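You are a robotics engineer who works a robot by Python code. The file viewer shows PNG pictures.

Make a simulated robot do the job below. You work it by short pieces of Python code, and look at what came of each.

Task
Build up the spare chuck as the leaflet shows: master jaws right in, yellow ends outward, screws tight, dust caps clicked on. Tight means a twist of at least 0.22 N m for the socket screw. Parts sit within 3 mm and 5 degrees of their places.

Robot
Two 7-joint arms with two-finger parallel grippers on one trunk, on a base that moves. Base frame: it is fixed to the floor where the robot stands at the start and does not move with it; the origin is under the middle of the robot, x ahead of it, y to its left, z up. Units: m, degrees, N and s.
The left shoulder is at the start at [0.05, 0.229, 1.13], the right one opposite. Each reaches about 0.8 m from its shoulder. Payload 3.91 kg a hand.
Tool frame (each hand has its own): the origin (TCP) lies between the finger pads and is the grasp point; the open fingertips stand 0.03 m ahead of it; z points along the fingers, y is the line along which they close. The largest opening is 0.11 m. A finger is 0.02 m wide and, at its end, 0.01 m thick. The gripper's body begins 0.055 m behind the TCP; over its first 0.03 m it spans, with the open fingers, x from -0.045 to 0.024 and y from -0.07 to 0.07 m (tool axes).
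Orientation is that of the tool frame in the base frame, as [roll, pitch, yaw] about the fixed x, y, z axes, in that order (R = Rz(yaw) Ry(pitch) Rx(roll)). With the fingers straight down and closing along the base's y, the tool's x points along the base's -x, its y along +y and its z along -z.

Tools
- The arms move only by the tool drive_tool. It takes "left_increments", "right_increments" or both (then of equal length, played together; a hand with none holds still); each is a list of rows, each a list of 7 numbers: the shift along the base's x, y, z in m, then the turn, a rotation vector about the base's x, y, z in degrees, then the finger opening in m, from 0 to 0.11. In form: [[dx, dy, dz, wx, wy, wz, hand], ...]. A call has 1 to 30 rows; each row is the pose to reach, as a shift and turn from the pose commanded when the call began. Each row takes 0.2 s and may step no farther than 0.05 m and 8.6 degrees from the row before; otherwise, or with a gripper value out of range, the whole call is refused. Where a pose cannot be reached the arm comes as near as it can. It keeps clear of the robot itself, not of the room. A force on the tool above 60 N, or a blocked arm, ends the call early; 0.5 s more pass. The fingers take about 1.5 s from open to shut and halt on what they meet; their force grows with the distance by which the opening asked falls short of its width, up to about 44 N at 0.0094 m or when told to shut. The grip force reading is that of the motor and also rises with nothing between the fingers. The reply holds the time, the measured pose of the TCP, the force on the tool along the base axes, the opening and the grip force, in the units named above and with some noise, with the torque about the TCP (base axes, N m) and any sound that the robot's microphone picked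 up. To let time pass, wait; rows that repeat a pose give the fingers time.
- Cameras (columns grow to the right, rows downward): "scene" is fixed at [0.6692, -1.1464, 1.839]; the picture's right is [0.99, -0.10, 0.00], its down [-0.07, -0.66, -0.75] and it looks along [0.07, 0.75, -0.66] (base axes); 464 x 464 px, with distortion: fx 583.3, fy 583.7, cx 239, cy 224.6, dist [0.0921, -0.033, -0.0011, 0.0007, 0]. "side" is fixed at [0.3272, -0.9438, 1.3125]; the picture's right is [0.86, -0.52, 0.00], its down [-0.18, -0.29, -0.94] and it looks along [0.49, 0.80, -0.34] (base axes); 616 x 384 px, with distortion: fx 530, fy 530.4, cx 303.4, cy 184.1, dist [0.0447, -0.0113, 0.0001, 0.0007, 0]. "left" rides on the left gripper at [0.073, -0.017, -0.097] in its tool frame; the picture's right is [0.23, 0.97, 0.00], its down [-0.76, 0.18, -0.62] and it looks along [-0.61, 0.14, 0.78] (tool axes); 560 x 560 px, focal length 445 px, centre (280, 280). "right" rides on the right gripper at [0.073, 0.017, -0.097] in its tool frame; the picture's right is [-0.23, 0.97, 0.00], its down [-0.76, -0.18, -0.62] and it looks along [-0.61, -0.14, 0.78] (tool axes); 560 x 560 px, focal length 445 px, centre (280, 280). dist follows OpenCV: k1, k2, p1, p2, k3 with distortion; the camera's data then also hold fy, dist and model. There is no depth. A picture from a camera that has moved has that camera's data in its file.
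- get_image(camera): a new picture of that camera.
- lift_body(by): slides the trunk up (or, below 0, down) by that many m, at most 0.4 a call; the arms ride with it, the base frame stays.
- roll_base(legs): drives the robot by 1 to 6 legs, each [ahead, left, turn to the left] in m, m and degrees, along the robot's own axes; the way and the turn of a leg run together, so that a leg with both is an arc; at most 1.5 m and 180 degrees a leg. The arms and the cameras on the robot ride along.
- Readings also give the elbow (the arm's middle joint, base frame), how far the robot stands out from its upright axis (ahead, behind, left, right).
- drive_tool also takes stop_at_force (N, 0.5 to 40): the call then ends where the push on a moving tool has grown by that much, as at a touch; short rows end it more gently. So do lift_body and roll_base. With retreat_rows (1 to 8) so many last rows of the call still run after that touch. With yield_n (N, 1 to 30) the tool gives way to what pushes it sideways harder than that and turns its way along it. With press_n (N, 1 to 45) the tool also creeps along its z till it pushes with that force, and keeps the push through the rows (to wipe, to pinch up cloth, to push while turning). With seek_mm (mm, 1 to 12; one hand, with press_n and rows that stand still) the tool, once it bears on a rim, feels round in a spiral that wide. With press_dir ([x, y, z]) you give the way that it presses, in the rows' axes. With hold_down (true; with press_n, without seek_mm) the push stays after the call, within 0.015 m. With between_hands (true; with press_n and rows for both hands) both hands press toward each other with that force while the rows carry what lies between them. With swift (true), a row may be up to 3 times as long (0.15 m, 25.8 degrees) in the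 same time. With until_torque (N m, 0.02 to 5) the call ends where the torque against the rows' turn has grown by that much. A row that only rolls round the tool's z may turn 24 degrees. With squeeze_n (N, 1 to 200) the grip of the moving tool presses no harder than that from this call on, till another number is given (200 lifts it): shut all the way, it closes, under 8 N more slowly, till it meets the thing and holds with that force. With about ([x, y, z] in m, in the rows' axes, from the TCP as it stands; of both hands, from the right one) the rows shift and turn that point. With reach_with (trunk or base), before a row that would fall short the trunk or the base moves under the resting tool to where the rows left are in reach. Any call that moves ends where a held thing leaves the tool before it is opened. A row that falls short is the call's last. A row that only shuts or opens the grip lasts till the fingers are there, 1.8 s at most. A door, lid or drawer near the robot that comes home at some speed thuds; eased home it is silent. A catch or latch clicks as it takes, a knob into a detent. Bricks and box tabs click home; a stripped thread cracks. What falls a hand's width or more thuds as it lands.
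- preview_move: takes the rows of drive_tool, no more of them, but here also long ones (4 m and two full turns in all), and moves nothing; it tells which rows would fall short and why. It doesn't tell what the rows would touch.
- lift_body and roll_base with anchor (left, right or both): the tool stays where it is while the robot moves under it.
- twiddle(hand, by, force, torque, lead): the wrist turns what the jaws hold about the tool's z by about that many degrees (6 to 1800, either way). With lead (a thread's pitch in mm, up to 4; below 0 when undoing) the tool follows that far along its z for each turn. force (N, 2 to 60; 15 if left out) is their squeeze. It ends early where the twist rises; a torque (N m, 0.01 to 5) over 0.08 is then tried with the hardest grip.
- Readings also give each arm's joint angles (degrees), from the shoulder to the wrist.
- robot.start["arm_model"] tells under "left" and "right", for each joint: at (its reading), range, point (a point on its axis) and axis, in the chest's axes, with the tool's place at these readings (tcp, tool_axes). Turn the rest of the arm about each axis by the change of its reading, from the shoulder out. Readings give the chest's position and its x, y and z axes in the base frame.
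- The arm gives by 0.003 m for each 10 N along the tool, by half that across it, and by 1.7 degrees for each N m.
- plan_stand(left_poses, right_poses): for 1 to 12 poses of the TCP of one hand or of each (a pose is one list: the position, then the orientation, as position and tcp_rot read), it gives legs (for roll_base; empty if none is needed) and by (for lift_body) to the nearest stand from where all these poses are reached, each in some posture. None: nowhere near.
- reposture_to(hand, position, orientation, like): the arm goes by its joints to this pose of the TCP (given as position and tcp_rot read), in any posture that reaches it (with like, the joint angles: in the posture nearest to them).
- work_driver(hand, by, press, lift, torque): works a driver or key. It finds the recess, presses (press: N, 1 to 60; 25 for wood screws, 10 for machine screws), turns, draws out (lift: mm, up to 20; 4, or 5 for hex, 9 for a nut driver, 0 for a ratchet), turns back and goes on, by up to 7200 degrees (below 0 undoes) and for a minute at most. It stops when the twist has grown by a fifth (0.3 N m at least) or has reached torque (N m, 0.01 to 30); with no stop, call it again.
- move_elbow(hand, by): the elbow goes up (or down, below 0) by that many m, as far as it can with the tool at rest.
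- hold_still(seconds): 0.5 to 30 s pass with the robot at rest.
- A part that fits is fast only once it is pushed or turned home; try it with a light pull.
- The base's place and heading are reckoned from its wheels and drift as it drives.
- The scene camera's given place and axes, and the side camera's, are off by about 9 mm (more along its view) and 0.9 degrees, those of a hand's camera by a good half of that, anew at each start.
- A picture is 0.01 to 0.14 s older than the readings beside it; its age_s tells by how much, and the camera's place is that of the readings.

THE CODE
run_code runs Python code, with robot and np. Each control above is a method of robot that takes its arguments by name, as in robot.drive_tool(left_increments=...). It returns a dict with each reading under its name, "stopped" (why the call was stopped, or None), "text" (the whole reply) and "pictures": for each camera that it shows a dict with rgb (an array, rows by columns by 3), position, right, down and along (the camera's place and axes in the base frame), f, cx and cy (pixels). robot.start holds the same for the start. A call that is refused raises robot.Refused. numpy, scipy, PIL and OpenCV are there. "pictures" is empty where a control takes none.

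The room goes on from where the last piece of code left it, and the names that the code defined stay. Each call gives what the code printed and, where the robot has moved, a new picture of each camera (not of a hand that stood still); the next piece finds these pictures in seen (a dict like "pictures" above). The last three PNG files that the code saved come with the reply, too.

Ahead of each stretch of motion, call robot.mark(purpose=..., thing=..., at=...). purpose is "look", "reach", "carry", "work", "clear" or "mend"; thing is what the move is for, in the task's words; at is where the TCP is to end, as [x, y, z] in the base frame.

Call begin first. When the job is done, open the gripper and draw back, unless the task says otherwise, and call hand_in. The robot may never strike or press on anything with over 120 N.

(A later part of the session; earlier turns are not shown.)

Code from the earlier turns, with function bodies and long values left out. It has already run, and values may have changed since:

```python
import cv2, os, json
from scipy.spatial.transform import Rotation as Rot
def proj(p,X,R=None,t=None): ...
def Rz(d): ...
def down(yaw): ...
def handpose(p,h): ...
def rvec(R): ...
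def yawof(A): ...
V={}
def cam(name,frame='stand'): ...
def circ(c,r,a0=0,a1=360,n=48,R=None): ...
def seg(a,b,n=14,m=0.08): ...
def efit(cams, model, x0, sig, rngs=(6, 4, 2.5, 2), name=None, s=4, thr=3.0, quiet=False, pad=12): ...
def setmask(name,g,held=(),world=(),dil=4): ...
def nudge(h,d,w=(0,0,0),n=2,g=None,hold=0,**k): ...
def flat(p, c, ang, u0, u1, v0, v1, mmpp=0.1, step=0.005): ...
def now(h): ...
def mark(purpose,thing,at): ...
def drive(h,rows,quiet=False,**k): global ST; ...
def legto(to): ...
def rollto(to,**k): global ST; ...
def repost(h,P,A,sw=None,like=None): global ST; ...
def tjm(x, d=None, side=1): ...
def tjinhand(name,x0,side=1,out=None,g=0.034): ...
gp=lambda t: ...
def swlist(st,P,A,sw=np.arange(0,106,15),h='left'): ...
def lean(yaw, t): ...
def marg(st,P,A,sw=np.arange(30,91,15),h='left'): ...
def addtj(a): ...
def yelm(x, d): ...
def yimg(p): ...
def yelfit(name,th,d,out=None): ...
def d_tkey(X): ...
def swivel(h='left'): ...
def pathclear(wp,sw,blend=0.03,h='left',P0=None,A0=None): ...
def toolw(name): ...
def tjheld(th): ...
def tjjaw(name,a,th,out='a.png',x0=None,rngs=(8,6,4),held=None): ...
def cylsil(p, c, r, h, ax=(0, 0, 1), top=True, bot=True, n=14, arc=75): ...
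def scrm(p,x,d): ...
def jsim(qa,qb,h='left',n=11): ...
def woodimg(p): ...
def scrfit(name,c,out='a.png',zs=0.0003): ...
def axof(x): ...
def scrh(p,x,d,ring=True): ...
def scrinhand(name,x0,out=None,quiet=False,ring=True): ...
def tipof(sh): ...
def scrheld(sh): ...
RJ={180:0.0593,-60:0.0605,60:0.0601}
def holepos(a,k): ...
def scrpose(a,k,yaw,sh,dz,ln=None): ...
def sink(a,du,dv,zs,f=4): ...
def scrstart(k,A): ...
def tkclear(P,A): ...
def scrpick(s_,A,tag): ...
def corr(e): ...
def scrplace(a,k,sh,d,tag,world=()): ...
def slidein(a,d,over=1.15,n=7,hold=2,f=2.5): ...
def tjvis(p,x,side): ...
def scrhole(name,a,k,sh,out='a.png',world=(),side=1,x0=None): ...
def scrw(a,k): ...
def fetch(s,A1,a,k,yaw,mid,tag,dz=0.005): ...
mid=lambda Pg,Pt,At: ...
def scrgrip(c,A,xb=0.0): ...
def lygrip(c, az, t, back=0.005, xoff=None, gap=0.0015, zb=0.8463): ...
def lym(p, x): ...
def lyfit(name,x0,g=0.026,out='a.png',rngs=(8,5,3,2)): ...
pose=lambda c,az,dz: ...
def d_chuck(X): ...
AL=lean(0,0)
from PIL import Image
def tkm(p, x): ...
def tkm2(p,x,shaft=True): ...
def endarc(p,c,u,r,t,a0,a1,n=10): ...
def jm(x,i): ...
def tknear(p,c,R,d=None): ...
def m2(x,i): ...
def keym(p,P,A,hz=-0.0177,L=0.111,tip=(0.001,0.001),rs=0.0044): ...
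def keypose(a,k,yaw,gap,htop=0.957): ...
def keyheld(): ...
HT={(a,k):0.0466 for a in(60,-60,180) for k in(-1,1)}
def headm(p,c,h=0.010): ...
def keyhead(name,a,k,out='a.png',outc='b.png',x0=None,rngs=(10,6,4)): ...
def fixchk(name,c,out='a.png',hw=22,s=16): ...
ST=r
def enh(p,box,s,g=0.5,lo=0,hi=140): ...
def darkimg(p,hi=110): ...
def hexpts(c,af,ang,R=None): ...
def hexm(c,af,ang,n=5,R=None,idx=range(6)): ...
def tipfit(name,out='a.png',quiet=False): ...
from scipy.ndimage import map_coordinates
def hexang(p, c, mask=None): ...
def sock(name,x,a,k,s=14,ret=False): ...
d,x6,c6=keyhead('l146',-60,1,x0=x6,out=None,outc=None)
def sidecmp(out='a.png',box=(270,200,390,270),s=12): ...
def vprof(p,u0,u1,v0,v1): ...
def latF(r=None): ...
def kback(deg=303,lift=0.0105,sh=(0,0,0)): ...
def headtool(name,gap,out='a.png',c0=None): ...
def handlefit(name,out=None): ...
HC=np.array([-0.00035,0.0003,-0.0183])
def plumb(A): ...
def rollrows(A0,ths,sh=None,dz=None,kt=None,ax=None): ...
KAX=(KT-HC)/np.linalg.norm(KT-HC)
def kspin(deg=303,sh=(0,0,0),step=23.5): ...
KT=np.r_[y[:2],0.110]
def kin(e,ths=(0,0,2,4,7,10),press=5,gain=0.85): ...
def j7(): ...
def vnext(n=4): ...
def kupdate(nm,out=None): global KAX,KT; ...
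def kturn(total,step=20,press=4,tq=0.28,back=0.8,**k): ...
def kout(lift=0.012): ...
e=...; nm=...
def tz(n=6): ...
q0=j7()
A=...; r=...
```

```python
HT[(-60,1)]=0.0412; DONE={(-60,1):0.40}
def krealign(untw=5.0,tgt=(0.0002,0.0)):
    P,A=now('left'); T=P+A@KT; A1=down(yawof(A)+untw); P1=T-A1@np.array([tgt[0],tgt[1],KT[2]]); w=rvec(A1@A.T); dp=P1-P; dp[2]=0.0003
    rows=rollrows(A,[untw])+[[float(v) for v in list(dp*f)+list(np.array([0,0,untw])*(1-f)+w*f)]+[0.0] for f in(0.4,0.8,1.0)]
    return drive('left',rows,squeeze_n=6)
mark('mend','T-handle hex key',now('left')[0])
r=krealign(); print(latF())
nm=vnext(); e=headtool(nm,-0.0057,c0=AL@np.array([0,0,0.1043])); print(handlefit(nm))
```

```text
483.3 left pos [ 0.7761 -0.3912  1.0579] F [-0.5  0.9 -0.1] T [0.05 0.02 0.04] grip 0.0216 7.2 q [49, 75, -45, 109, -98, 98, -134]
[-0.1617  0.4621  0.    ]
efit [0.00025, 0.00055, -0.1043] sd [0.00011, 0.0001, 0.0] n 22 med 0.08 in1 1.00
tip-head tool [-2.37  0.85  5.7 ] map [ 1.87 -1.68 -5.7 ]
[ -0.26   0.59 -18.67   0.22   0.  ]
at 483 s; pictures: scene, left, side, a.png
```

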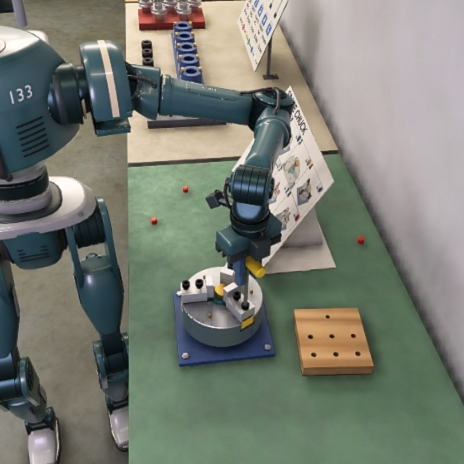

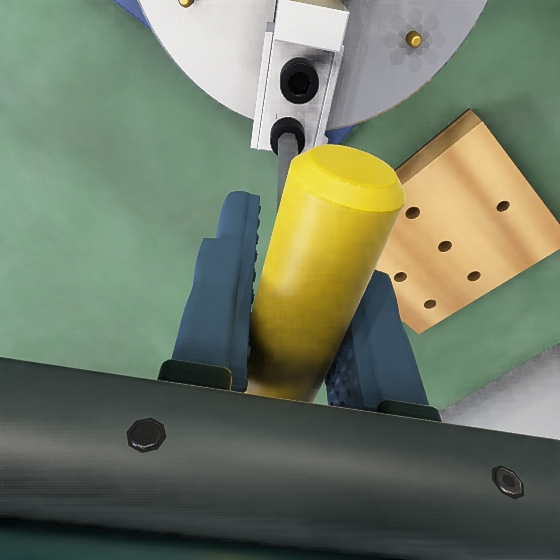

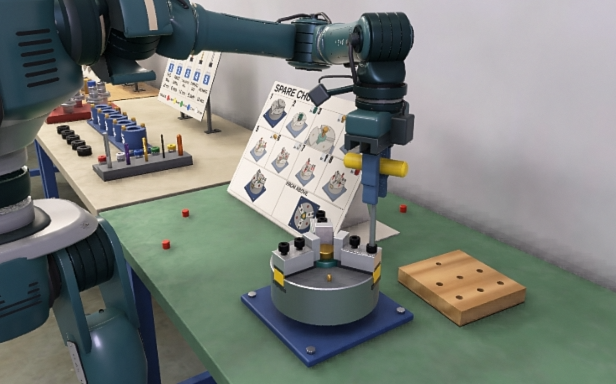

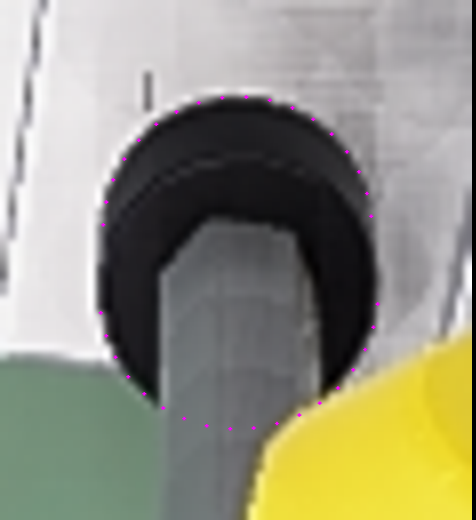

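```python
KT=np.array([-0.00025,0.00055,0.1098]); RJ[-60]=0.0612
def sockview(names,a,k,out='a.png'):
    T=[]
    for n_ in names:
        setmask(n_,0.021,keyheld(),dil=1); p=cam(n_)
        c0=np.r_[holepos(a,k)[:2],0.9105+HT[(a,k)]]
        c=efit([p],lambda y,i:headm(p,y),c0,[.002,.002,0],rngs=(8,5,3,2),quiet=True)
        an=hexang(p,c,p['mask']); print(n_,c.round(4),'flat az %.1f amp %.1f vis %.2f'%an)
        q=dict(p); g=p['rgb'].astype(float); uv=proj(p,circ(c,0.0063,n=24)).astype(int).clip(0,559); ref=np.median(g[uv[:,1],uv[:,0]])
        q['rgb']=(255*np.clip(g/(1.35*ref),0,1)).astype(np.uint8); q.pop('_f',None)
        im=flat(q,c,0,-0.008,0.008,-0.008,0.008,mmpp=0.042,step=1)
        for u in hexpts([0,0,0],0.0082,an[0]): cv2.circle(im,(int((u[0]+0.008)/4.2e-5),int((0.008-u[1])/4.2e-5)),3,(255,0,255),-1)
        T.append(im)
    Image.fromarray(np.hstack(T)).save(out)
sockview(['l149','l152','l154',nm],-60,-1)
```

```text
l149 [ 0.7598 -0.3676  0.9571] flat az 25.1 amp 4.3 vis 1.00
l152 [ 0.7597 -0.3679  0.9571] flat az 24.4 amp 4.5 vis 1.00
l154 [ 0.7606 -0.3689  0.9571] flat az 16.2 amp 3.7 vis 1.00
l165 [ 0.7614 -0.3668  0.9571] flat az 15.3 amp 4.5 vis 1.00
at 483 s; pictures: a.png
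```

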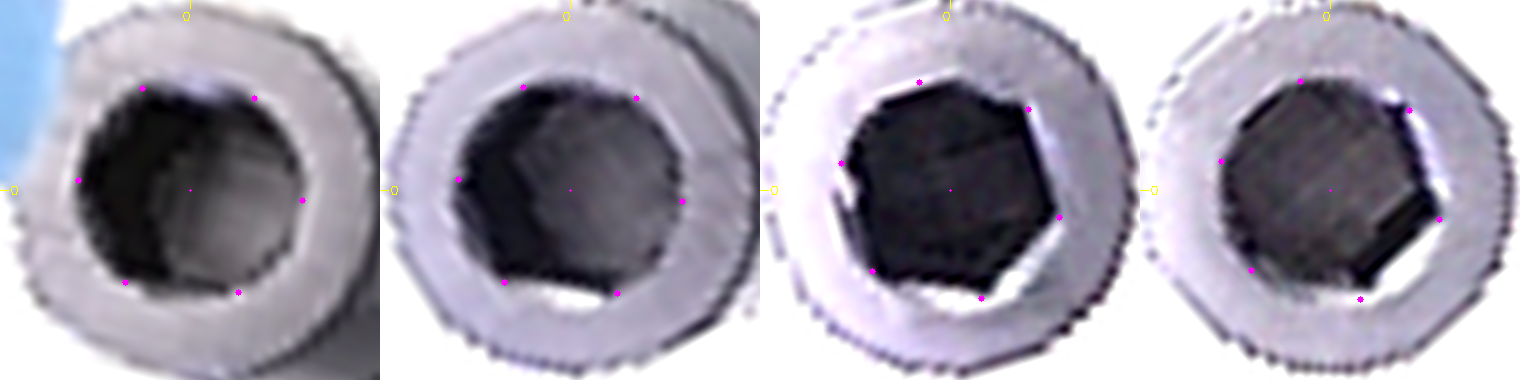

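```python
def kgoto(tip,yaw_end,lift=0.018,regrip=False,step=23.5):
    # lift out, then spin back (counter-clockwise) to yaw_end while the tip goes to tip
    P,A=now('left'); T=P+A@KT; dyaw=yaw_end-(j7()+J7OFF[0]); dyaw+=((yaw_end-dyaw-yawof(A))+180)%360-180
    pre=[[0,0,0,0,0,0,0.0]]*(2 if regrip else 0)+[[0,0,lift*f,0,0,0,0.0] for f in(0.3,0.65,1.0)]
    D=np.array(tip)-T-[0,0,lift]; n=int(max(np.ceil(abs(dyaw)/step),np.ceil(np.linalg.norm(D)/0.02),3)); f=np.arange(1,n+1)/n
    g=np.clip((f-0.05)/0.85,0,1); g=g*g*(3-2*g); gz=np.clip((f-0.7)/0.3,0,1)
    Ae=down(yaw_end); Rs=Rz(dyaw)@A; wc=rvec(Ae@Rs.T)     # small tilt correction
    rows=[]
    for i in range(n):
        R=Rz(dyaw*f[i])@Rot.from_rotvec(np.radians(Rz(-dyaw)@wc*g[i])).as_matrix(); w=rvec(R)
        if dyaw*f[i]>170 and w[2]<0: nw=np.linalg.norm(w); w=w*(nw-360)/nw
        dp=A@KT-R@A@KT+[0,0,lift]+D*[g[i],g[i],gz[i] if D[2]<0 else g[i]]
        rows.append([float(v) for v in list(dp)+list(w)]+[0.0])
    print('  dyaw %.1f rows %d tiltcorr'%(dyaw,n),wc.round(2))
    return pre+rows
P,A=now('left'); J7OFF=[yawof(A)-j7()]; print(J7OFF)
tip=np.array([0.7602,-0.3678,0.9571+0.0065])
rows=kgoto(tip,210,lift=0.020,regrip=True); print(np.round(rows,4))
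mark('reach','socket screw',tip+[0,0,0.11])
try: r=drive('left',rows,squeeze_n=200)
except robot.Refused as ex: print('refused',ex)
nm=vnext(); kupdate(nm); d,xx_,cc_=keyhead(nm,-60,-1,x0=x6)
```

```text
[np.float64(71.89846481721187)]
  dyaw 271.8 rows 12 tiltcorr [0.01 0.13 0.  ]
[[  0.       0.       0.       0.       0.       0.       0.    ]
 [  0.       0.       0.       0.       0.       0.       0.    ]
 [  0.       0.       0.006    0.       0.       0.       0.    ]
 [  0.       0.       0.013    0.       0.       0.       0.    ]
 [  0.       0.       0.02     0.       0.       0.       0.    ]
 [  0.0001  -0.0001   0.02    -0.0006  -0.      22.6501   0.    ]
 [ -0.0004   0.0008   0.02    -0.0066  -0.0018  45.3003   0.    ]
 [ -0.0015   0.0027   0.02    -0.0173  -0.0088  67.9504   0.    ]
 [ -0.0032   0.0053   0.02    -0.0297  -0.0233  90.6005   0.    ]
 [ -0.0051   0.0085   0.02    -0.04    -0.0468 113.2507   0.    ]
 [ -0.0073   0.0118   0.02    -0.0444  -0.0795 135.9008   0.    ]
 [ -0.0094   0.0152   0.02    -0.0388  -0.1204 158.5509   0.    ]
 [ -0.0114   0.0182   0.02    -0.0192  -0.1675 181.201    0.    ]
 [ -0.0131   0.0206   0.0195   0.0182  -0.2174 203.8511   0.    ]
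 [ -0.0142   0.0222   0.0187   0.0767  -0.2655 226.5011   0.    ]
 [ -0.0147   0.0227   0.0179   0.1591  -0.3065 249.1512   0.    ]
 [ -0.015    0.0227   0.0171   0.279   -0.3476 271.8012   0.    ]]
refused row 8 steps farther than a row can; nothing moved
  KT [ -1.78   0.97 109.8 ]
efit [0.73565, -0.32592, 0.90942, 2.35876, 0.00673, 0.0] sd [0.00016, 0.00014, 0.00058, 0.1101, 0.09847, 0.09989] n 25 med 0.11 in1 1.00
efit [0.76161, -0.36696, 0.95602] sd [7e-05, 8e-05, 0.0] n 35 med 0.14 in1 1.00
head r,v [48.56 -0.03 46.6 ] | tip-head map [ 15.22 -23.8   -9.53] tool [-28.19   2.16   9.48] key lean [ 0.58 -0.29]
at 483 s; pictures: scene, side, b.png, a.png
```

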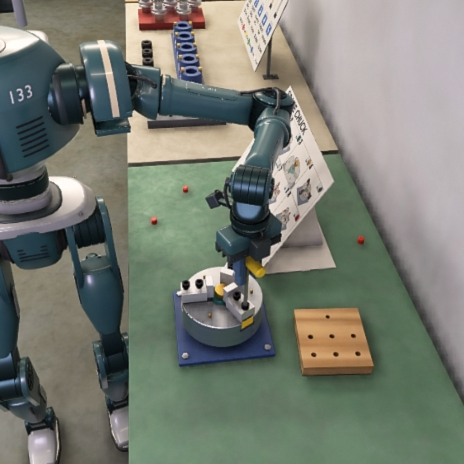

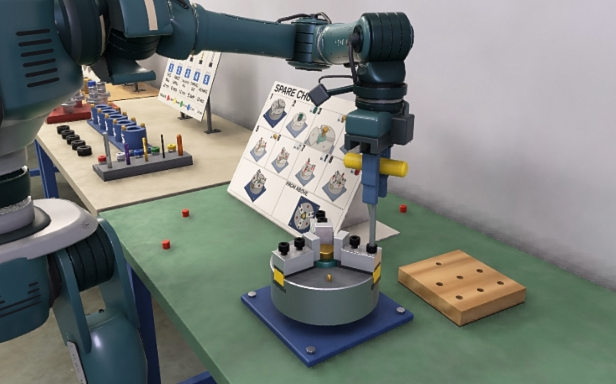

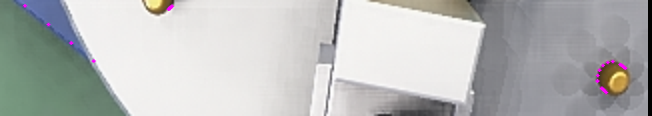

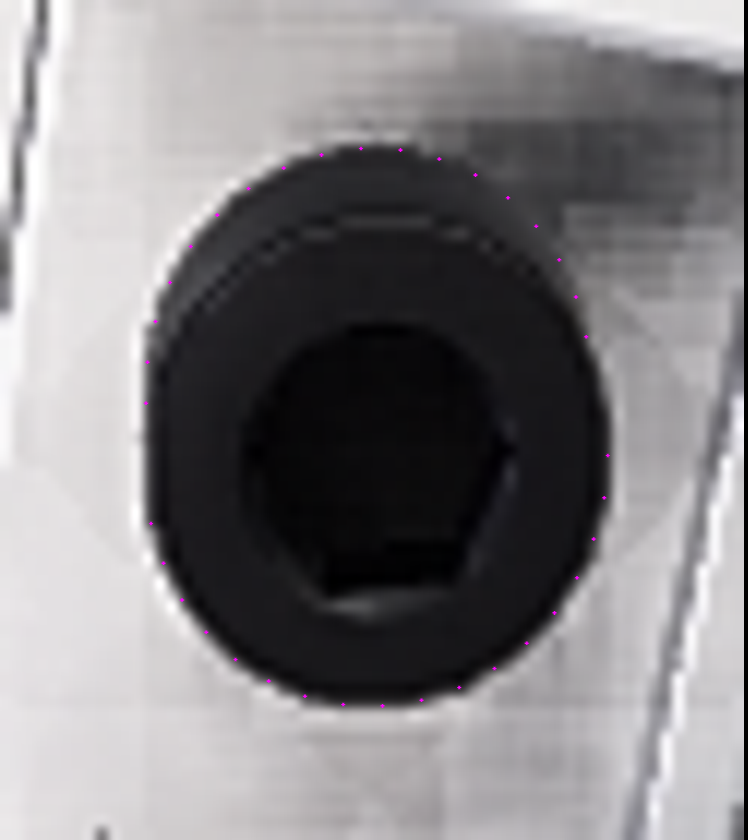

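```python
KT=np.array([-0.00025,0.00055,0.1098])
rows=kgoto(tip,210,lift=0.020,regrip=True)
try:
    r=drive('left',rows,squeeze_n=200,swift=True)
    nm=vnext(); kupdate(nm); d,xx_,cc_=keyhead(nm,-60,-1,x0=x6)
except robot.Refused as ex: print('refused',ex)
```

```text
dyaw 271.8 rows 12 tiltcorr [0.01 0.13 0.  ]
487.3 left pos [ 0.7616 -0.3682  1.0744] F [-0.8 -0.1  0. ] T [-0.01 -0.02  0.01] grip 0.0212 41.1 q [44, 79, -38, 116, -94, 99, 141]
  KT [ -0.18   0.73 109.8 ]
efit [0.7347, -0.32756, 0.91185, 2.82752, -0.033, -0.01403] sd [0.00016, 0.00011, 0.00038, 0.09633, 0.07504, 0.09398] n 46 med 0.19 in1 1.00
efit [0.76079, -0.36815, 0.95845] sd [9e-05, 0.00011, 0.0] n 26 med 0.09 in1 1.00
head r,v [48.26 -0.08 46.6 ] | tip-head map [ 0.3  -1.71  6.54] tool [-0.66  1.62 -6.53] key lean [-0.33 -0.36]
at 487 s; pictures: scene, left, side, b.png, a.png
```

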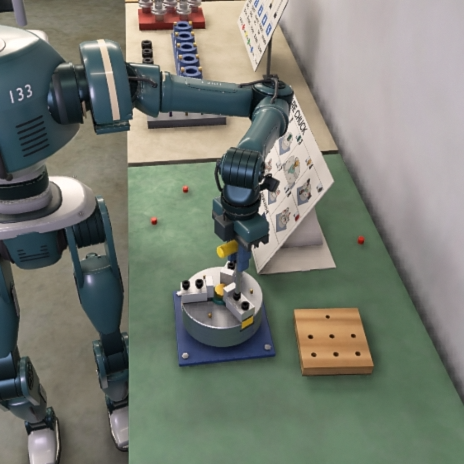

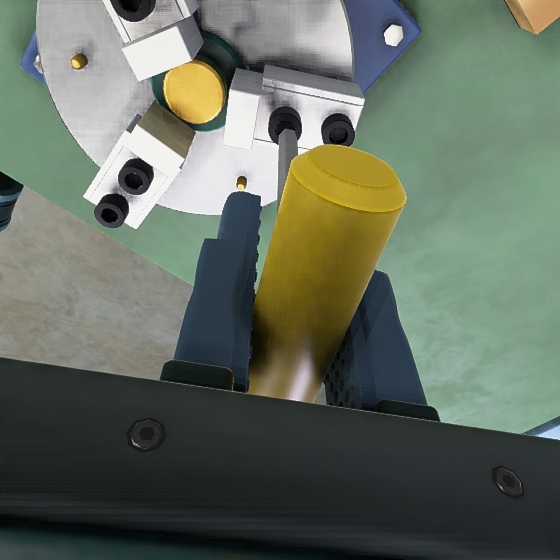

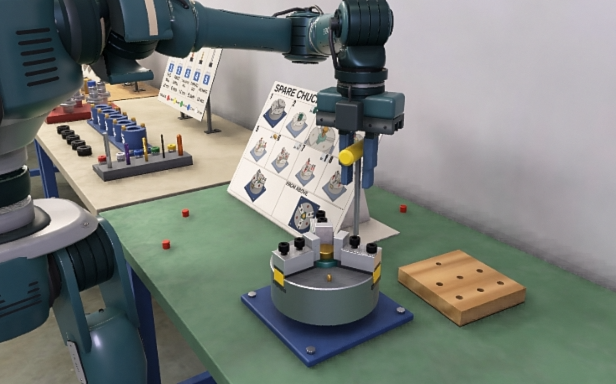

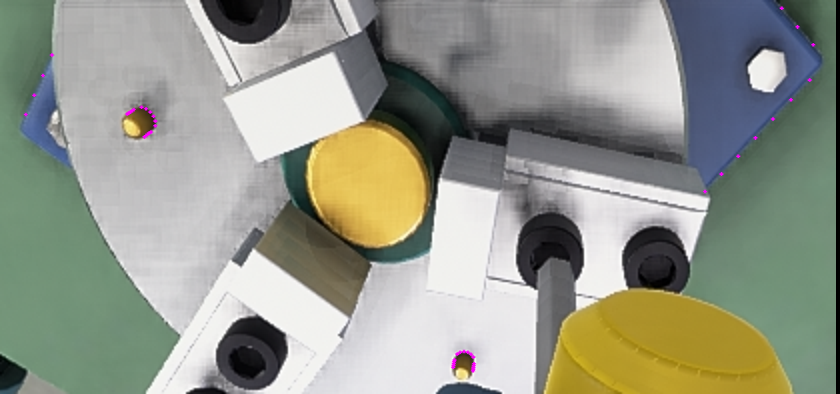

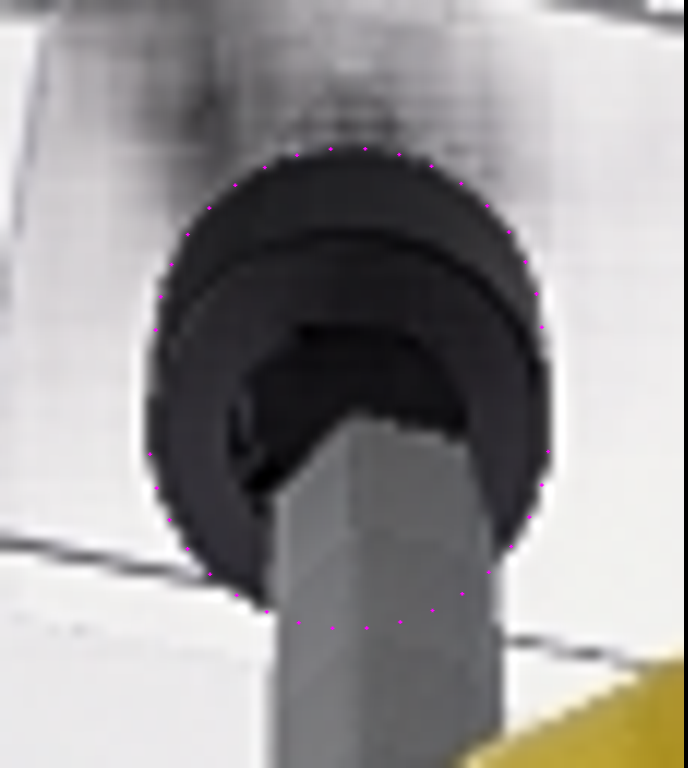

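```python
mark('work','socket screw',now('left')[0]-[0,0,0.017])
TOT=[0.0]
dep=kin(d,ths=(0,0,0,3,6,9,12,16,20,24))
if dep>0.003:
    q0=j7(); r=kturn(j7()+164,step=23,back=0.5); TOT[0]+=q0-j7()+10
    nm=vnext(); e=headtool(nm,-0.0057)
```

```text
489.7 left pos [ 0.7601 -0.3664  1.0621] F [ 0.4 -0.9  4.1] T [0.05 0.01 0.04] grip 0.0212 41.3 q [42, 79, -39, 116, -96, 97, 117]
  tip [ 0.7609 -0.368   0.9526] depth 5.9 latF [-0.1  0.5  0. ]
492.8 left pos [ 0.7596 -0.3676  1.0613] F [-0.3  1.1  3.6] T [ 0.12 -0.04  0.  ] grip 0.0212 40.7 q [44, 79, -41, 116, -96, 97, -164]
  turned 281 tip [ 0.761  -0.3674  0.9512] latF [0.3 1.1 0. ]
efit [0.00059, 0.00091, -0.1041] sd [0.00011, 0.00011, 0.0] n 22 med 0.12 in1 0.95
tip-head tool [ 0.41 -0.18  5.7 ] map [-0.16  0.43 -5.7 ]
at 493 s; pictures: scene, left, side, a.png
```

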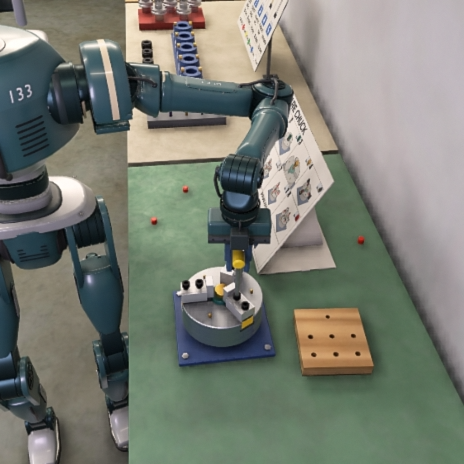

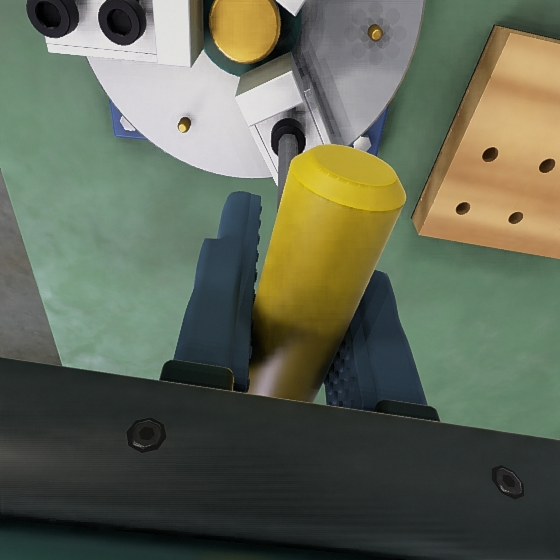

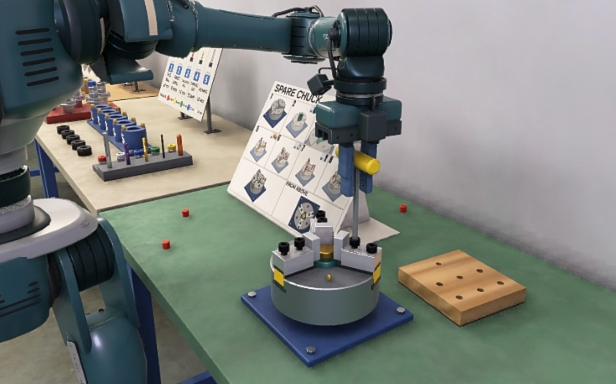

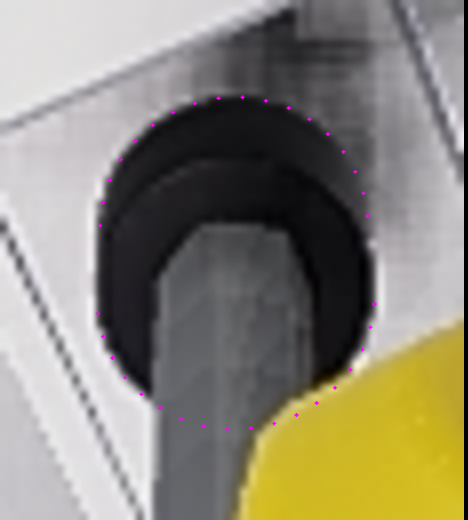

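```python
def tipz(n=6):
    return np.mean([(lambda PA:PA[0]+PA[1]@KT)(now('left')) for _ in range(n)],0)
def kin(e,ths=(0,0,2,4,7,10),press=5,gain=0.85):
    P,A=now('left'); z0=tipz()[2]; sh=-gain*np.r_[e[:2],0]
    r=drive('left',rollrows(A,[-t for t in ths],sh=[sh]*len(ths)),press_n=press,until_torque=0.25,quiet=True)
    T=tipz(); dep=z0-T[2]-e[2]; print('  in: tip',T.round(4),'depth %.1f'%(dep*1000),'latF',latF().round(1),'Fz',r['left_wrist_force'][2]); return dep
def kreset(deg=303,lift=0.013):
    z0=tipz()[2]; P,A=now('left'); n=int(np.ceil(abs(deg)/23.5)); sh=latF()*0.0005
    ths=[0,0,0,0]+list(deg*np.arange(1,n+1)/n); dz=[lift*0.4,lift*0.8,lift,lift]+[lift]*(n-2)+[lift-0.0006,lift-0.0012]
    r=drive('left',rollrows(A,ths,sh=[sh*min(1,(i+1)/3) for i in range(len(ths))],dz=dz),quiet=True)
    gap=tipz()[2]-z0-0.0057; nm=vnext(); kupdate(nm); print('  gap %.1f'%(gap*1000)); e=headtool(nm,gap)
    if np.linalg.norm(e[:2])>0.002:
        nudge('left',-0.8*np.r_[e[:2],0],n=1,quiet=True); gap=tipz()[2]-z0-0.0057; nm=vnext(); e=headtool(nm,gap)
    return e
def kcycle(step=23,deg=303,tq=0.25,qend=-164):
    e=kreset(deg)
    if np.linalg.norm(e[:2])>0.002 or np.linalg.norm(KT[:2])>0.004: print('CHECK'); return False
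    q0=j7(); dep=kin(e)
    if ST['stopped']: print('STOPPED in kin'); return False
    if dep<0.003: print('NOT IN'); return False
    r=kturn(j7()-qend,step=step,back=0.5,tq=tq); TOT[0]+=q0-3-j7(); print('TOT %.0f'%TOT[0])
    return not r['stopped']
for i in range(3):
    if not kcycle(): break
q=sidecmp('b.png',box=(335,228,395,268),s=14)
```

```text
KT [  1.04  -0.86 109.8 ]
  gap 5.1
efit [0.00084, 0.00038, -0.11487] sd [0.00011, 0.0001, 0.0] n 23 med 0.10 in1 1.00
tip-head tool [ 1.87 -1.24 -5.07] map [1.1  1.98 5.06]
efit [-0.00049, 7e-05, -0.11483] sd [0.00011, 0.0001, 0.0] n 24 med 0.09 in1 0.96
tip-head tool [ 0.54 -0.92 -5.03] map [0.06 1.09 5.02]
  in: tip [ 0.7606 -0.3678  0.9567] depth 0.2 latF [-0.1  0.3  0. ] Fz 4.5
NOT IN
at 499 s; pictures: scene, left, side, a.png, b.png
```

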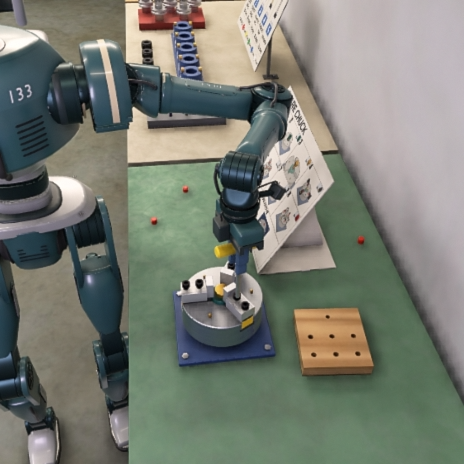

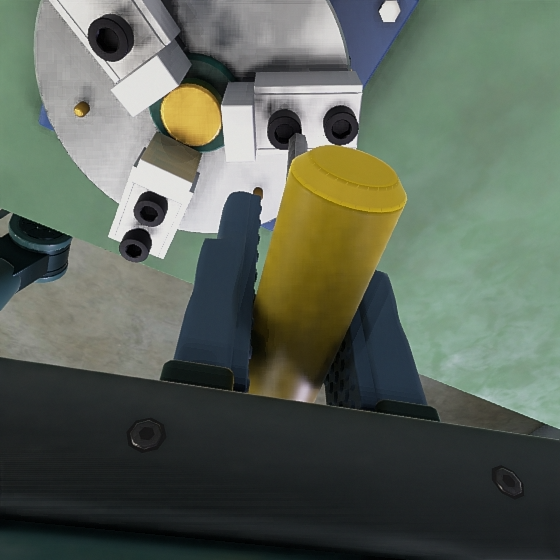

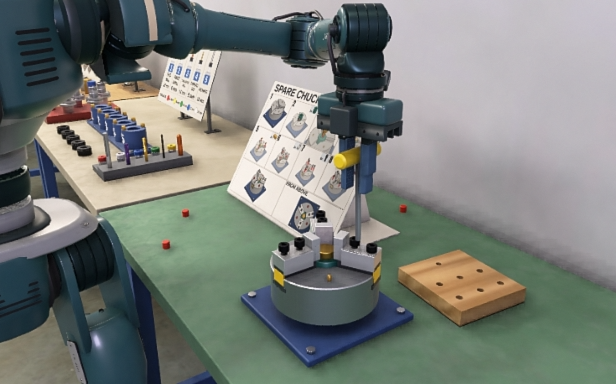

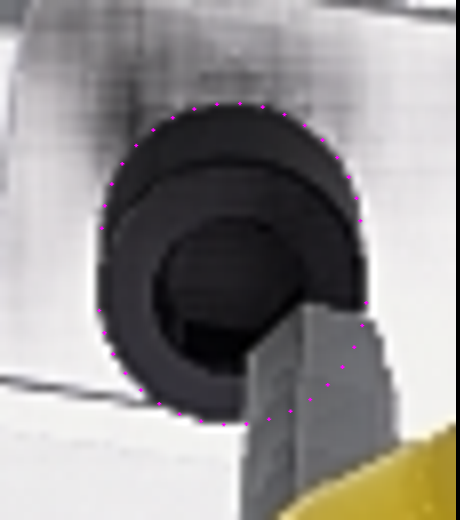

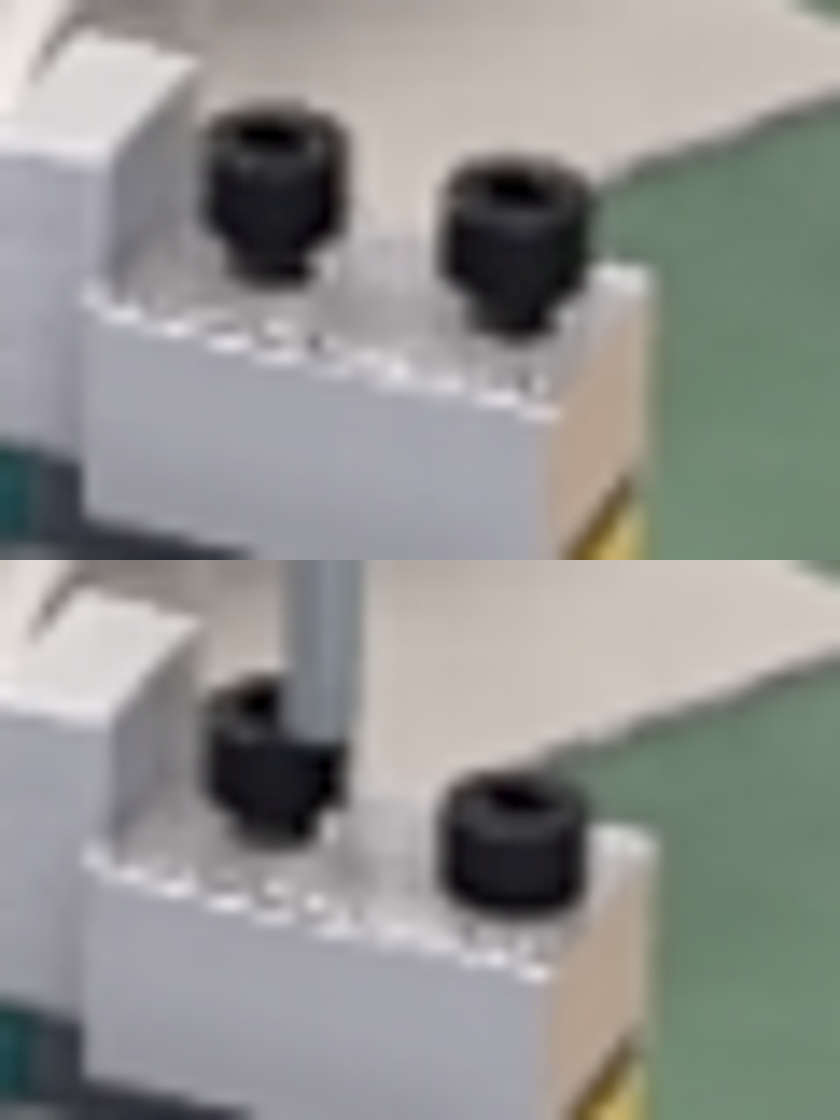

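```python
def tipm(y):
    T=np.r_[y[:2],KT[2]]; X=hexpts(T,y[2],y[3]); B=hexpts([0.0,0.0003,-0.0185],y[2],y[3]); f=lambda j,t:X[j]+(B[j]-X[j])*t
    return [seg(X[5],X[6],6,0.2),seg(X[4],X[5],6,0.2),seg(f(4,0.02),f(4,0.16),10),seg(f(1,0.015),f(1,0.06),4)]
def tipfit(name,out='a.png',quiet=False):
    tc=cam(name,'tool'); g=cv2.GaussianBlur(tc['rgb'].astype(np.float32),(0,0),0.7); best=None
    for x_ in np.arange(-0.009,0.0091,0.0004):
        for y_ in np.arange(-0.009,0.0091,0.0004):
            L=tipm([x_,y_,0.0079,0]); ins=[];outs=[]
            for j,c in enumerate(L[:3]):
                uv=proj(tc,c)-0.5; t=uv[-1]-uv[0]; t/=np.linalg.norm(t); nrm=np.array([t[1],-t[0]]); cen=proj(tc,[[x_,y_,KT[2]-0.006]])[0]
                if nrm@(uv.mean(0)-cen)<0: nrm=-nrm
                for A_,s_ in((ins,-1.3),(outs,1.3)):
                    q=uv+s_*nrm; A_.append(np.stack([map_coordinates(g[...,k],q[:,::-1].T,order=1) for k in range(3)],1))
            ref=np.median(np.vstack(ins),0)
            if ref.mean()<60 or ref.mean()>175 or ref[0]-ref[2]>70: continue
            sc=sum(np.minimum(np.linalg.norm(o-ref,axis=1),90).mean()-1.0*np.linalg.norm(i_-ref,axis=1).mean() for i_,o in zip(ins,outs))
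            if best is None or sc>best[0]: best=(sc,x_,y_)
    y=efit([tc],lambda y,i:tipm(y),[best[1],best[2],0.0079,0],[.0006,.0006,.0001,0.5],rngs=(2,1.5),name=out,s=8,quiet=quiet)
    if not quiet: print('score',best)
    return y
import time
t0=time.time()
nm=vnext(8); y=tipfit(nm,'a.png'); print(time.time()-t0, handlefit(nm))
for n_ in('l150','l155','l143','l145'): print(n_,(tipfit(n_,None,True)[:2]*1000).round(2))
print(ST['text'])
```

```text
efit [-0.00109, 0.00588, 0.0079, 0.02512] sd [0.00014, 0.0001, 9e-05, 0.49749] n 26 med 0.24 in1 1.00
score (np.float32(175.7074), np.float64(-0.0014000000000000123), np.float64(0.006199999999999975))
5.898451805114746 [ -0.35   0.64 -18.79   0.05   0.  ]
l150 [-0.76 -4.92]
l155 [-1.17  0.09]
l143 [0.93 1.21]
l145 [1.22 1.16]
time: 498.8
left_position: [0.7679, -0.3541, 1.0679]
left_tcp_rot: [179.7, 0.3, 20.5]
left_wrist_force: [1.0, 0.3, 4.5]
left_wrist_torque: [0.03, 0.01, 0.02]
left_grip_width: 0.0211
left_gripper_force: 40.8
left_joint angles: [38.9, 77.5, -33.9, 116.1, -96.2, 98.9, 129.2]
left_elbow: [0.842, -0.0673, 1.2092]
right_position: [0.0504, -0.4992, 1.2058]
right_tcp_rot: [-179.9, 0.0, -45.4]
right_wrist_force: [0.3, -0.2, -1.0]
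right_wrist_torque: [-0.01, -0.03, 0.01]
right_grip_width: 0.0408
right_gripper_force: 0.0
right_joint angles: [117.7, 79.3, -92.7, 120.2, -72.5, 108.3, 13.2]
right_elbow: [-0.1805, -0.3334, 1.2956]
left joints allow a turn about the tool's z of: [300.0, -40.0]
trunk travel left (down, up): [-0.48, 0.023]
robot x, y, heading: [0.3007, -0.0888, -75.9]
stands out: [0.433, 0.295, 0.597, 0.593]
chest position: [0.3048, -0.087, 1.261]
chest axes: [[0.2465, -0.9691, 0.0003], [0.9691, 0.2465, 0.0003], [-0.0004, 0.0003, 1.0]]
at 499 s; pictures: a.png
```

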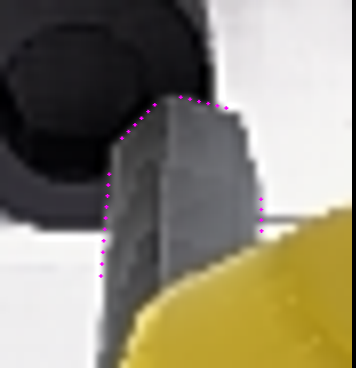

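```python
def kupdate(nm,out=None):
    global KT,KAX
    y=tipfit(nm,out,quiet=True); KT=np.r_[y[:2],KT[2]]; KAX=(KT-HC)/np.linalg.norm(KT-HC); print('  KT',(KT*1000).round(2))
def headtool(name,gap,out='a.png',c0=None):
    setmask(name,0.021,keyheld(),dil=2); p=toolw(name); T=AL@KT
    g=p['rgb'].astype(float).mean(2); best=None
    for dx in np.arange(-0.008,0.0081,0.001):
        for dy in np.arange(-0.008,0.0081,0.001):
            c=np.r_[dx,dy,T[2]-gap]; uv=proj(p,np.vstack(headm(p,c))); cen=uv.mean(0); n_=(uv-cen)/np.linalg.norm(uv-cen,axis=1)[:,None]
            a=(uv-2*n_).astype(int); b=(uv+2*n_).astype(int); ok=~p['mask'][a[:,1],a[:,0]]&~p['mask'][b[:,1],b[:,0]]
            sc=np.minimum(g[b[:,1],b[:,0]]-g[a[:,1],a[:,0]],60)[ok].sum()
            if best is None or sc>best[0]: best=(sc,c)
    c=efit([p],lambda y,i:headm(p,y),best[1],[.002,.002,0],rngs=(4,3,2),name=out,s=8,quiet=True)
    P,A=handpose(V[name],'left'); e=A@AL.T@(T-c); print('  tip-head tool',(AL.T@(T-c)*1000).round(2),'map',(e*1000).round(2),'score',int(best[0])); return e
HC=np.array([-0.0003,0.0003,-0.0187]); KT[2]=0.1097
kupdate(nm); e=headtool(nm,0.0)
P,A=now('left'); ctr=P+A@KT-e; ZH=tipz()[2]; A1=plumb(A); P1=ctr+[0,0,0.0065]-A1@KT; w=rvec(A1@A.T); print(P1-P,w)
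mark('mend','T-handle hex key',P1)
rows=[[0,0,0.004,0,0,0,0.0]]+[[float(v) for v in list((P1-P)*f+np.array([0,0,0.0065])*(1-f))+list(w*f)]+[0.0] for f in(0.2,0.7,1.0)]
r=drive('left',rows); nm=vnext(6); kupdate(nm,'b.png'); gap=tipz()[2]-ZH; print(gap); e=headtool(nm,gap)
```

```text
KT [ -1.06   5.86 109.7 ]
  tip-head tool [-2.32  7.21  0.  ] map [ 0.03 -7.57  0.06] score 1658
[0.0002 0.002  0.0066] [2.9065 0.138  0.    ]
499.8 left pos [ 0.7613 -0.3653  1.0714] F [-0.9 -0.5 -0.2] T [-0.   -0.01  0.03] grip 0.0211 40.6 q [41, 76, -34, 115, -95, 103, 129]
  KT [ -0.99   5.89 109.7 ]
0.004708161842898129
  tip-head tool [ 0.93 -0.91 -4.71] map [0.64 0.95 4.75] score 1192
at 500 s; pictures: scene, left, side, b.png, a.png
```

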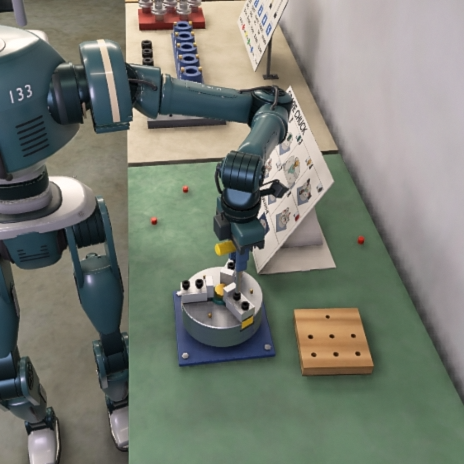

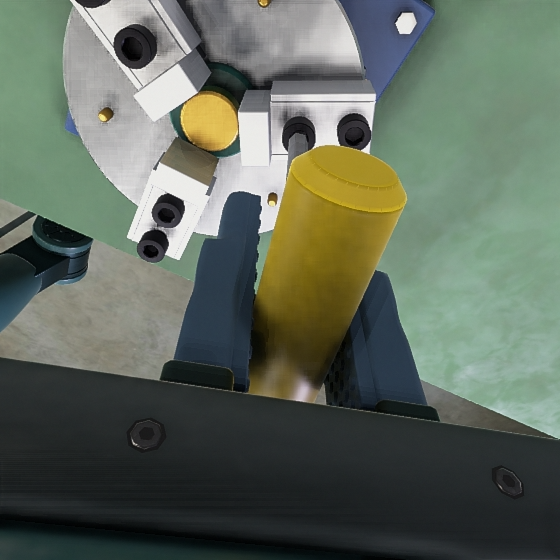

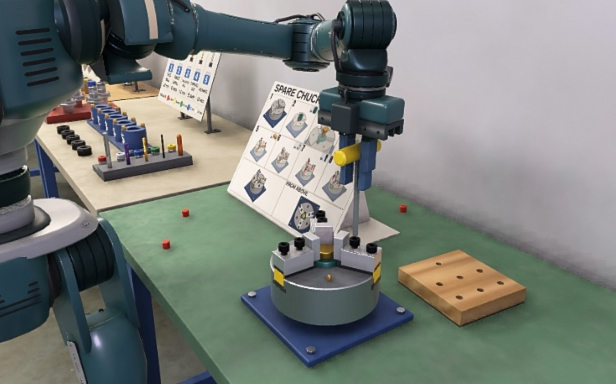

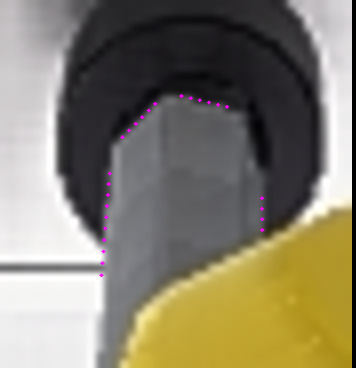

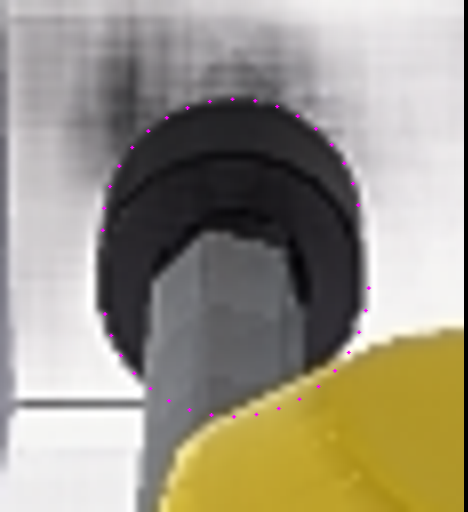

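```python
def kin(e,ths=(0,0,2,4,7,10),press=5,gain=0.85):
    P,A=now('left'); z0=tipz()[2]; sh=-gain*np.r_[e[:2],0]
    r=drive('left',rollrows(A,[-t for t in ths],sh=[sh]*len(ths),ax=[0,0,1]),press_n=press,press_dir=[0,0,-1],until_torque=0.25,quiet=True)
    T=tipz(); dep=z0-T[2]-e[2]; print('  in: tip',T.round(4),'depth %.1f'%(dep*1000),'latF',latF().round(1),'Fz',r['left_wrist_force'][2]); return dep
dep=kin(e,ths=(-6,-10,-10,-8,-6,-3,0),gain=0.7)
if dep>0.003:
    r=krealign(untw=0.0,tgt=(0.0,0.0003)); print(latF())
    nm=vnext(); KT[:2]=0; e=headtool(nm,-0.0057); print(handlefit(nm))
```

```text
in: tip [ 0.7609 -0.3676  0.9506] depth 6.2 latF [-0.1  0.4  0. ] Fz 4.9
502.8 left pos [ 0.7617 -0.3675  1.0604] F [0.3 0.7 3.1] T [ 0.05 -0.06  0.01] grip 0.0215 7.0 q [38, 78, -34, 116, -97, 98, 129]
[0.5649 0.4302 0.    ]
  tip-head tool [ 1.04 -0.06  5.7 ] map [ 0.96  0.37 -5.7 ] score 1309
[ -0.29   0.71 -19.37   0.3    0.  ]
at 503 s; pictures: scene, left, side, a.png
```

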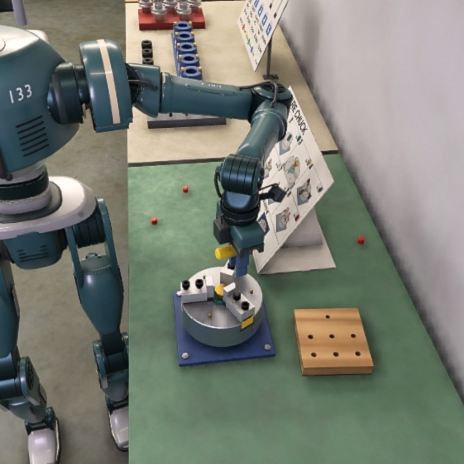

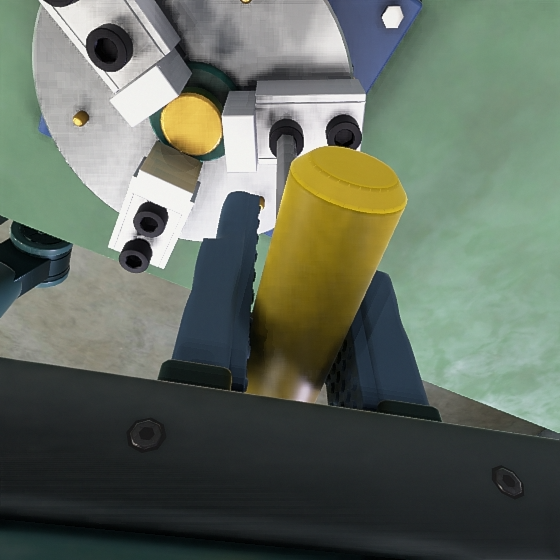

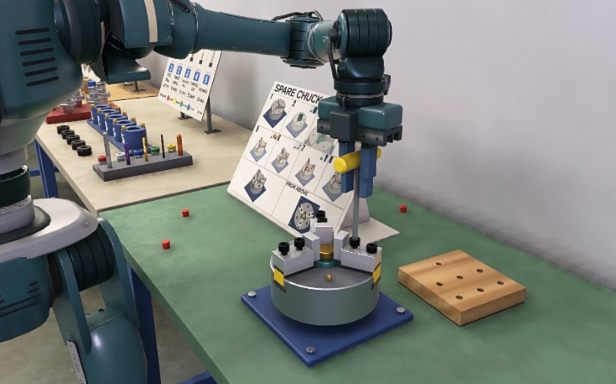

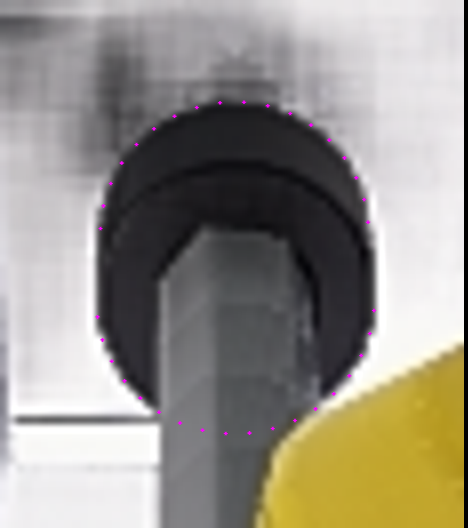

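```python
KT=np.array([-0.0008,0.0001,0.1091]); HC[2]=-0.0193
mark('work','socket screw',now('left')[0]-[0,0,0.004])
q0=j7(); r=kturn(j7()+164,step=22,back=0.5,tq=0.25,squeeze_n=200); TOT[0]+=q0-j7()+7; print(TOT)
def kreset(deg=303,lift=0.0125,chk=False):
    z0=tipz()[2]
    r=nudge('left',latF()*0.0005+[0,0,lift],n=3,quiet=True)
    if chk: nm=vnext(); kupdate(nm)
    P,A=now('left'); n=int(np.ceil(abs(deg)/23.5)); r=drive('left',rollrows(A,list(deg*np.arange(1,n+1)/n)),quiet=True)
    gap=tipz()[2]-z0-0.0057; nm=vnext(); kupdate(nm,'b.png'); print('  gap %.1f'%(gap*1000)); e=headtool(nm,gap)
    if 0.002<np.linalg.norm(e[:2]) and np.linalg.norm(KT[:2])<0.0035:
        nudge('left',-0.8*np.r_[e[:2],0],n=1,quiet=True); gap=tipz()[2]-z0-0.0057; nm=vnext(); e=headtool(nm,gap)
    return e
e=kreset(chk=True)
```

```text
506.2 left pos [ 0.7596 -0.3665  1.0592] F [1.  0.3 2.2] T [ 0.12 -0.14  0.01] grip 0.0209 41.1 q [41, 78, -38, 116, -97, 98, -163]
  turned 292 tip [ 0.7616 -0.3667  0.9498] latF [1.2 1.1 0. ]
[590.0]
  KT [ -1.82   0.95 109.1 ]
  KT [ -1.9    0.93 109.1 ]
  gap 6.1
  tip-head tool [ 0.39  1.24 -6.1 ] map [ 0.95 -0.91  6.1 ] score 1409
at 510 s; pictures: scene, left, side, b.png, a.png
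```

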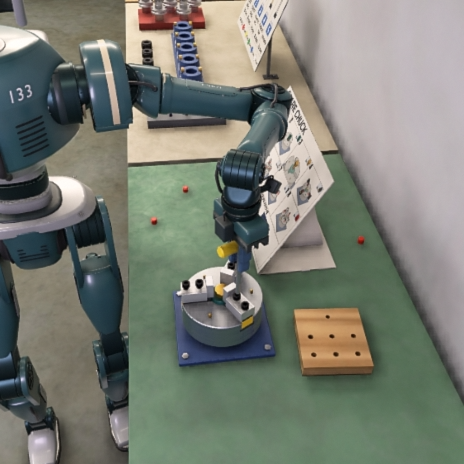

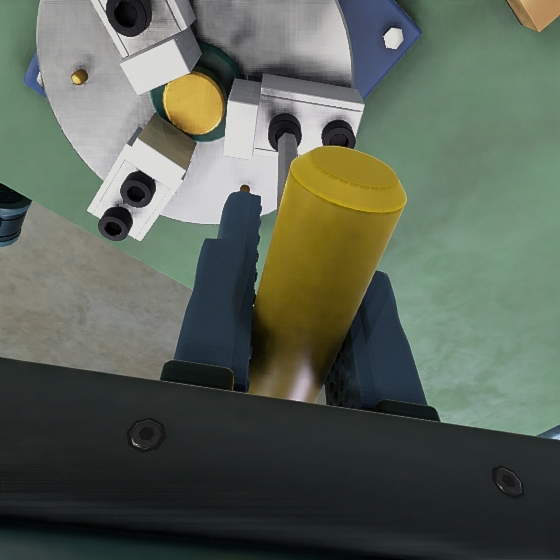

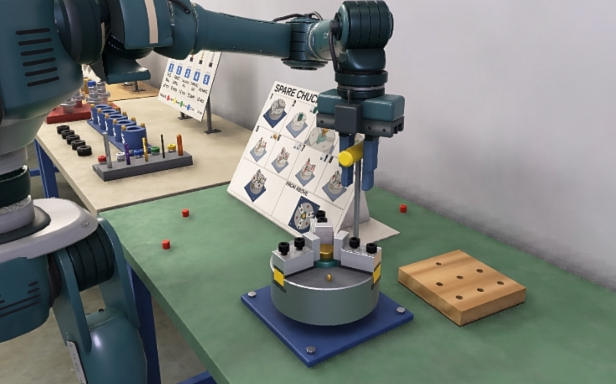

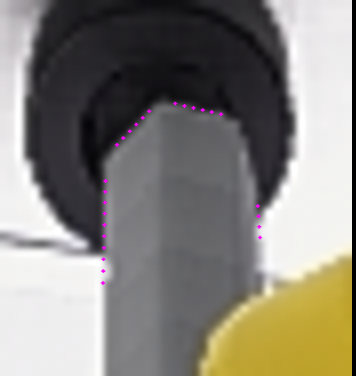

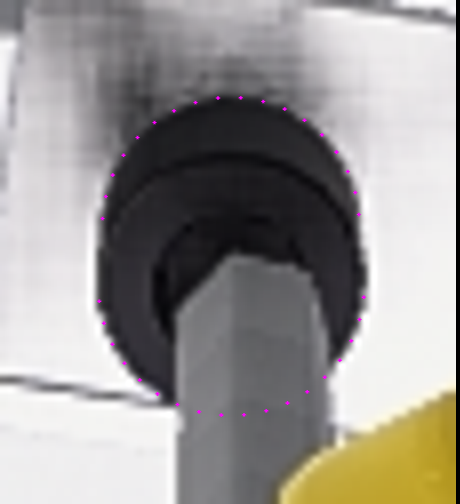

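```python
def kstroke(e,step=23,tq=0.25,qend=-164,ths=(0,0,2,4,7,10),press=4):
    if np.linalg.norm(e[:2])>0.002 or np.linalg.norm(KT[:2])>0.004: print('CHECK'); return False
    q0=j7(); dep=kin(e,ths)
    if ST['stopped']: print('STOPPED in kin'); return False
    if dep<0.0025: print('NOT IN'); return False
    r=kturn(j7()-qend,step=step,back=0.5,tq=tq,press=press); TOT[0]+=q0-3-j7(); print('TOT %.0f'%TOT[0])
    return not r['stopped']
ok=kstroke(e)
if ok:
    e=kreset(); ok=kstroke(e)
q=sidecmp('c.png',box=(335,228,395,268),s=14)
```

```text
in: tip [ 0.7586 -0.3676  0.9533] depth 2.2 latF [ 0.3 -0.   0. ] Fz 1.7
NOT IN
at 512 s; pictures: scene, left, side, c.png
```

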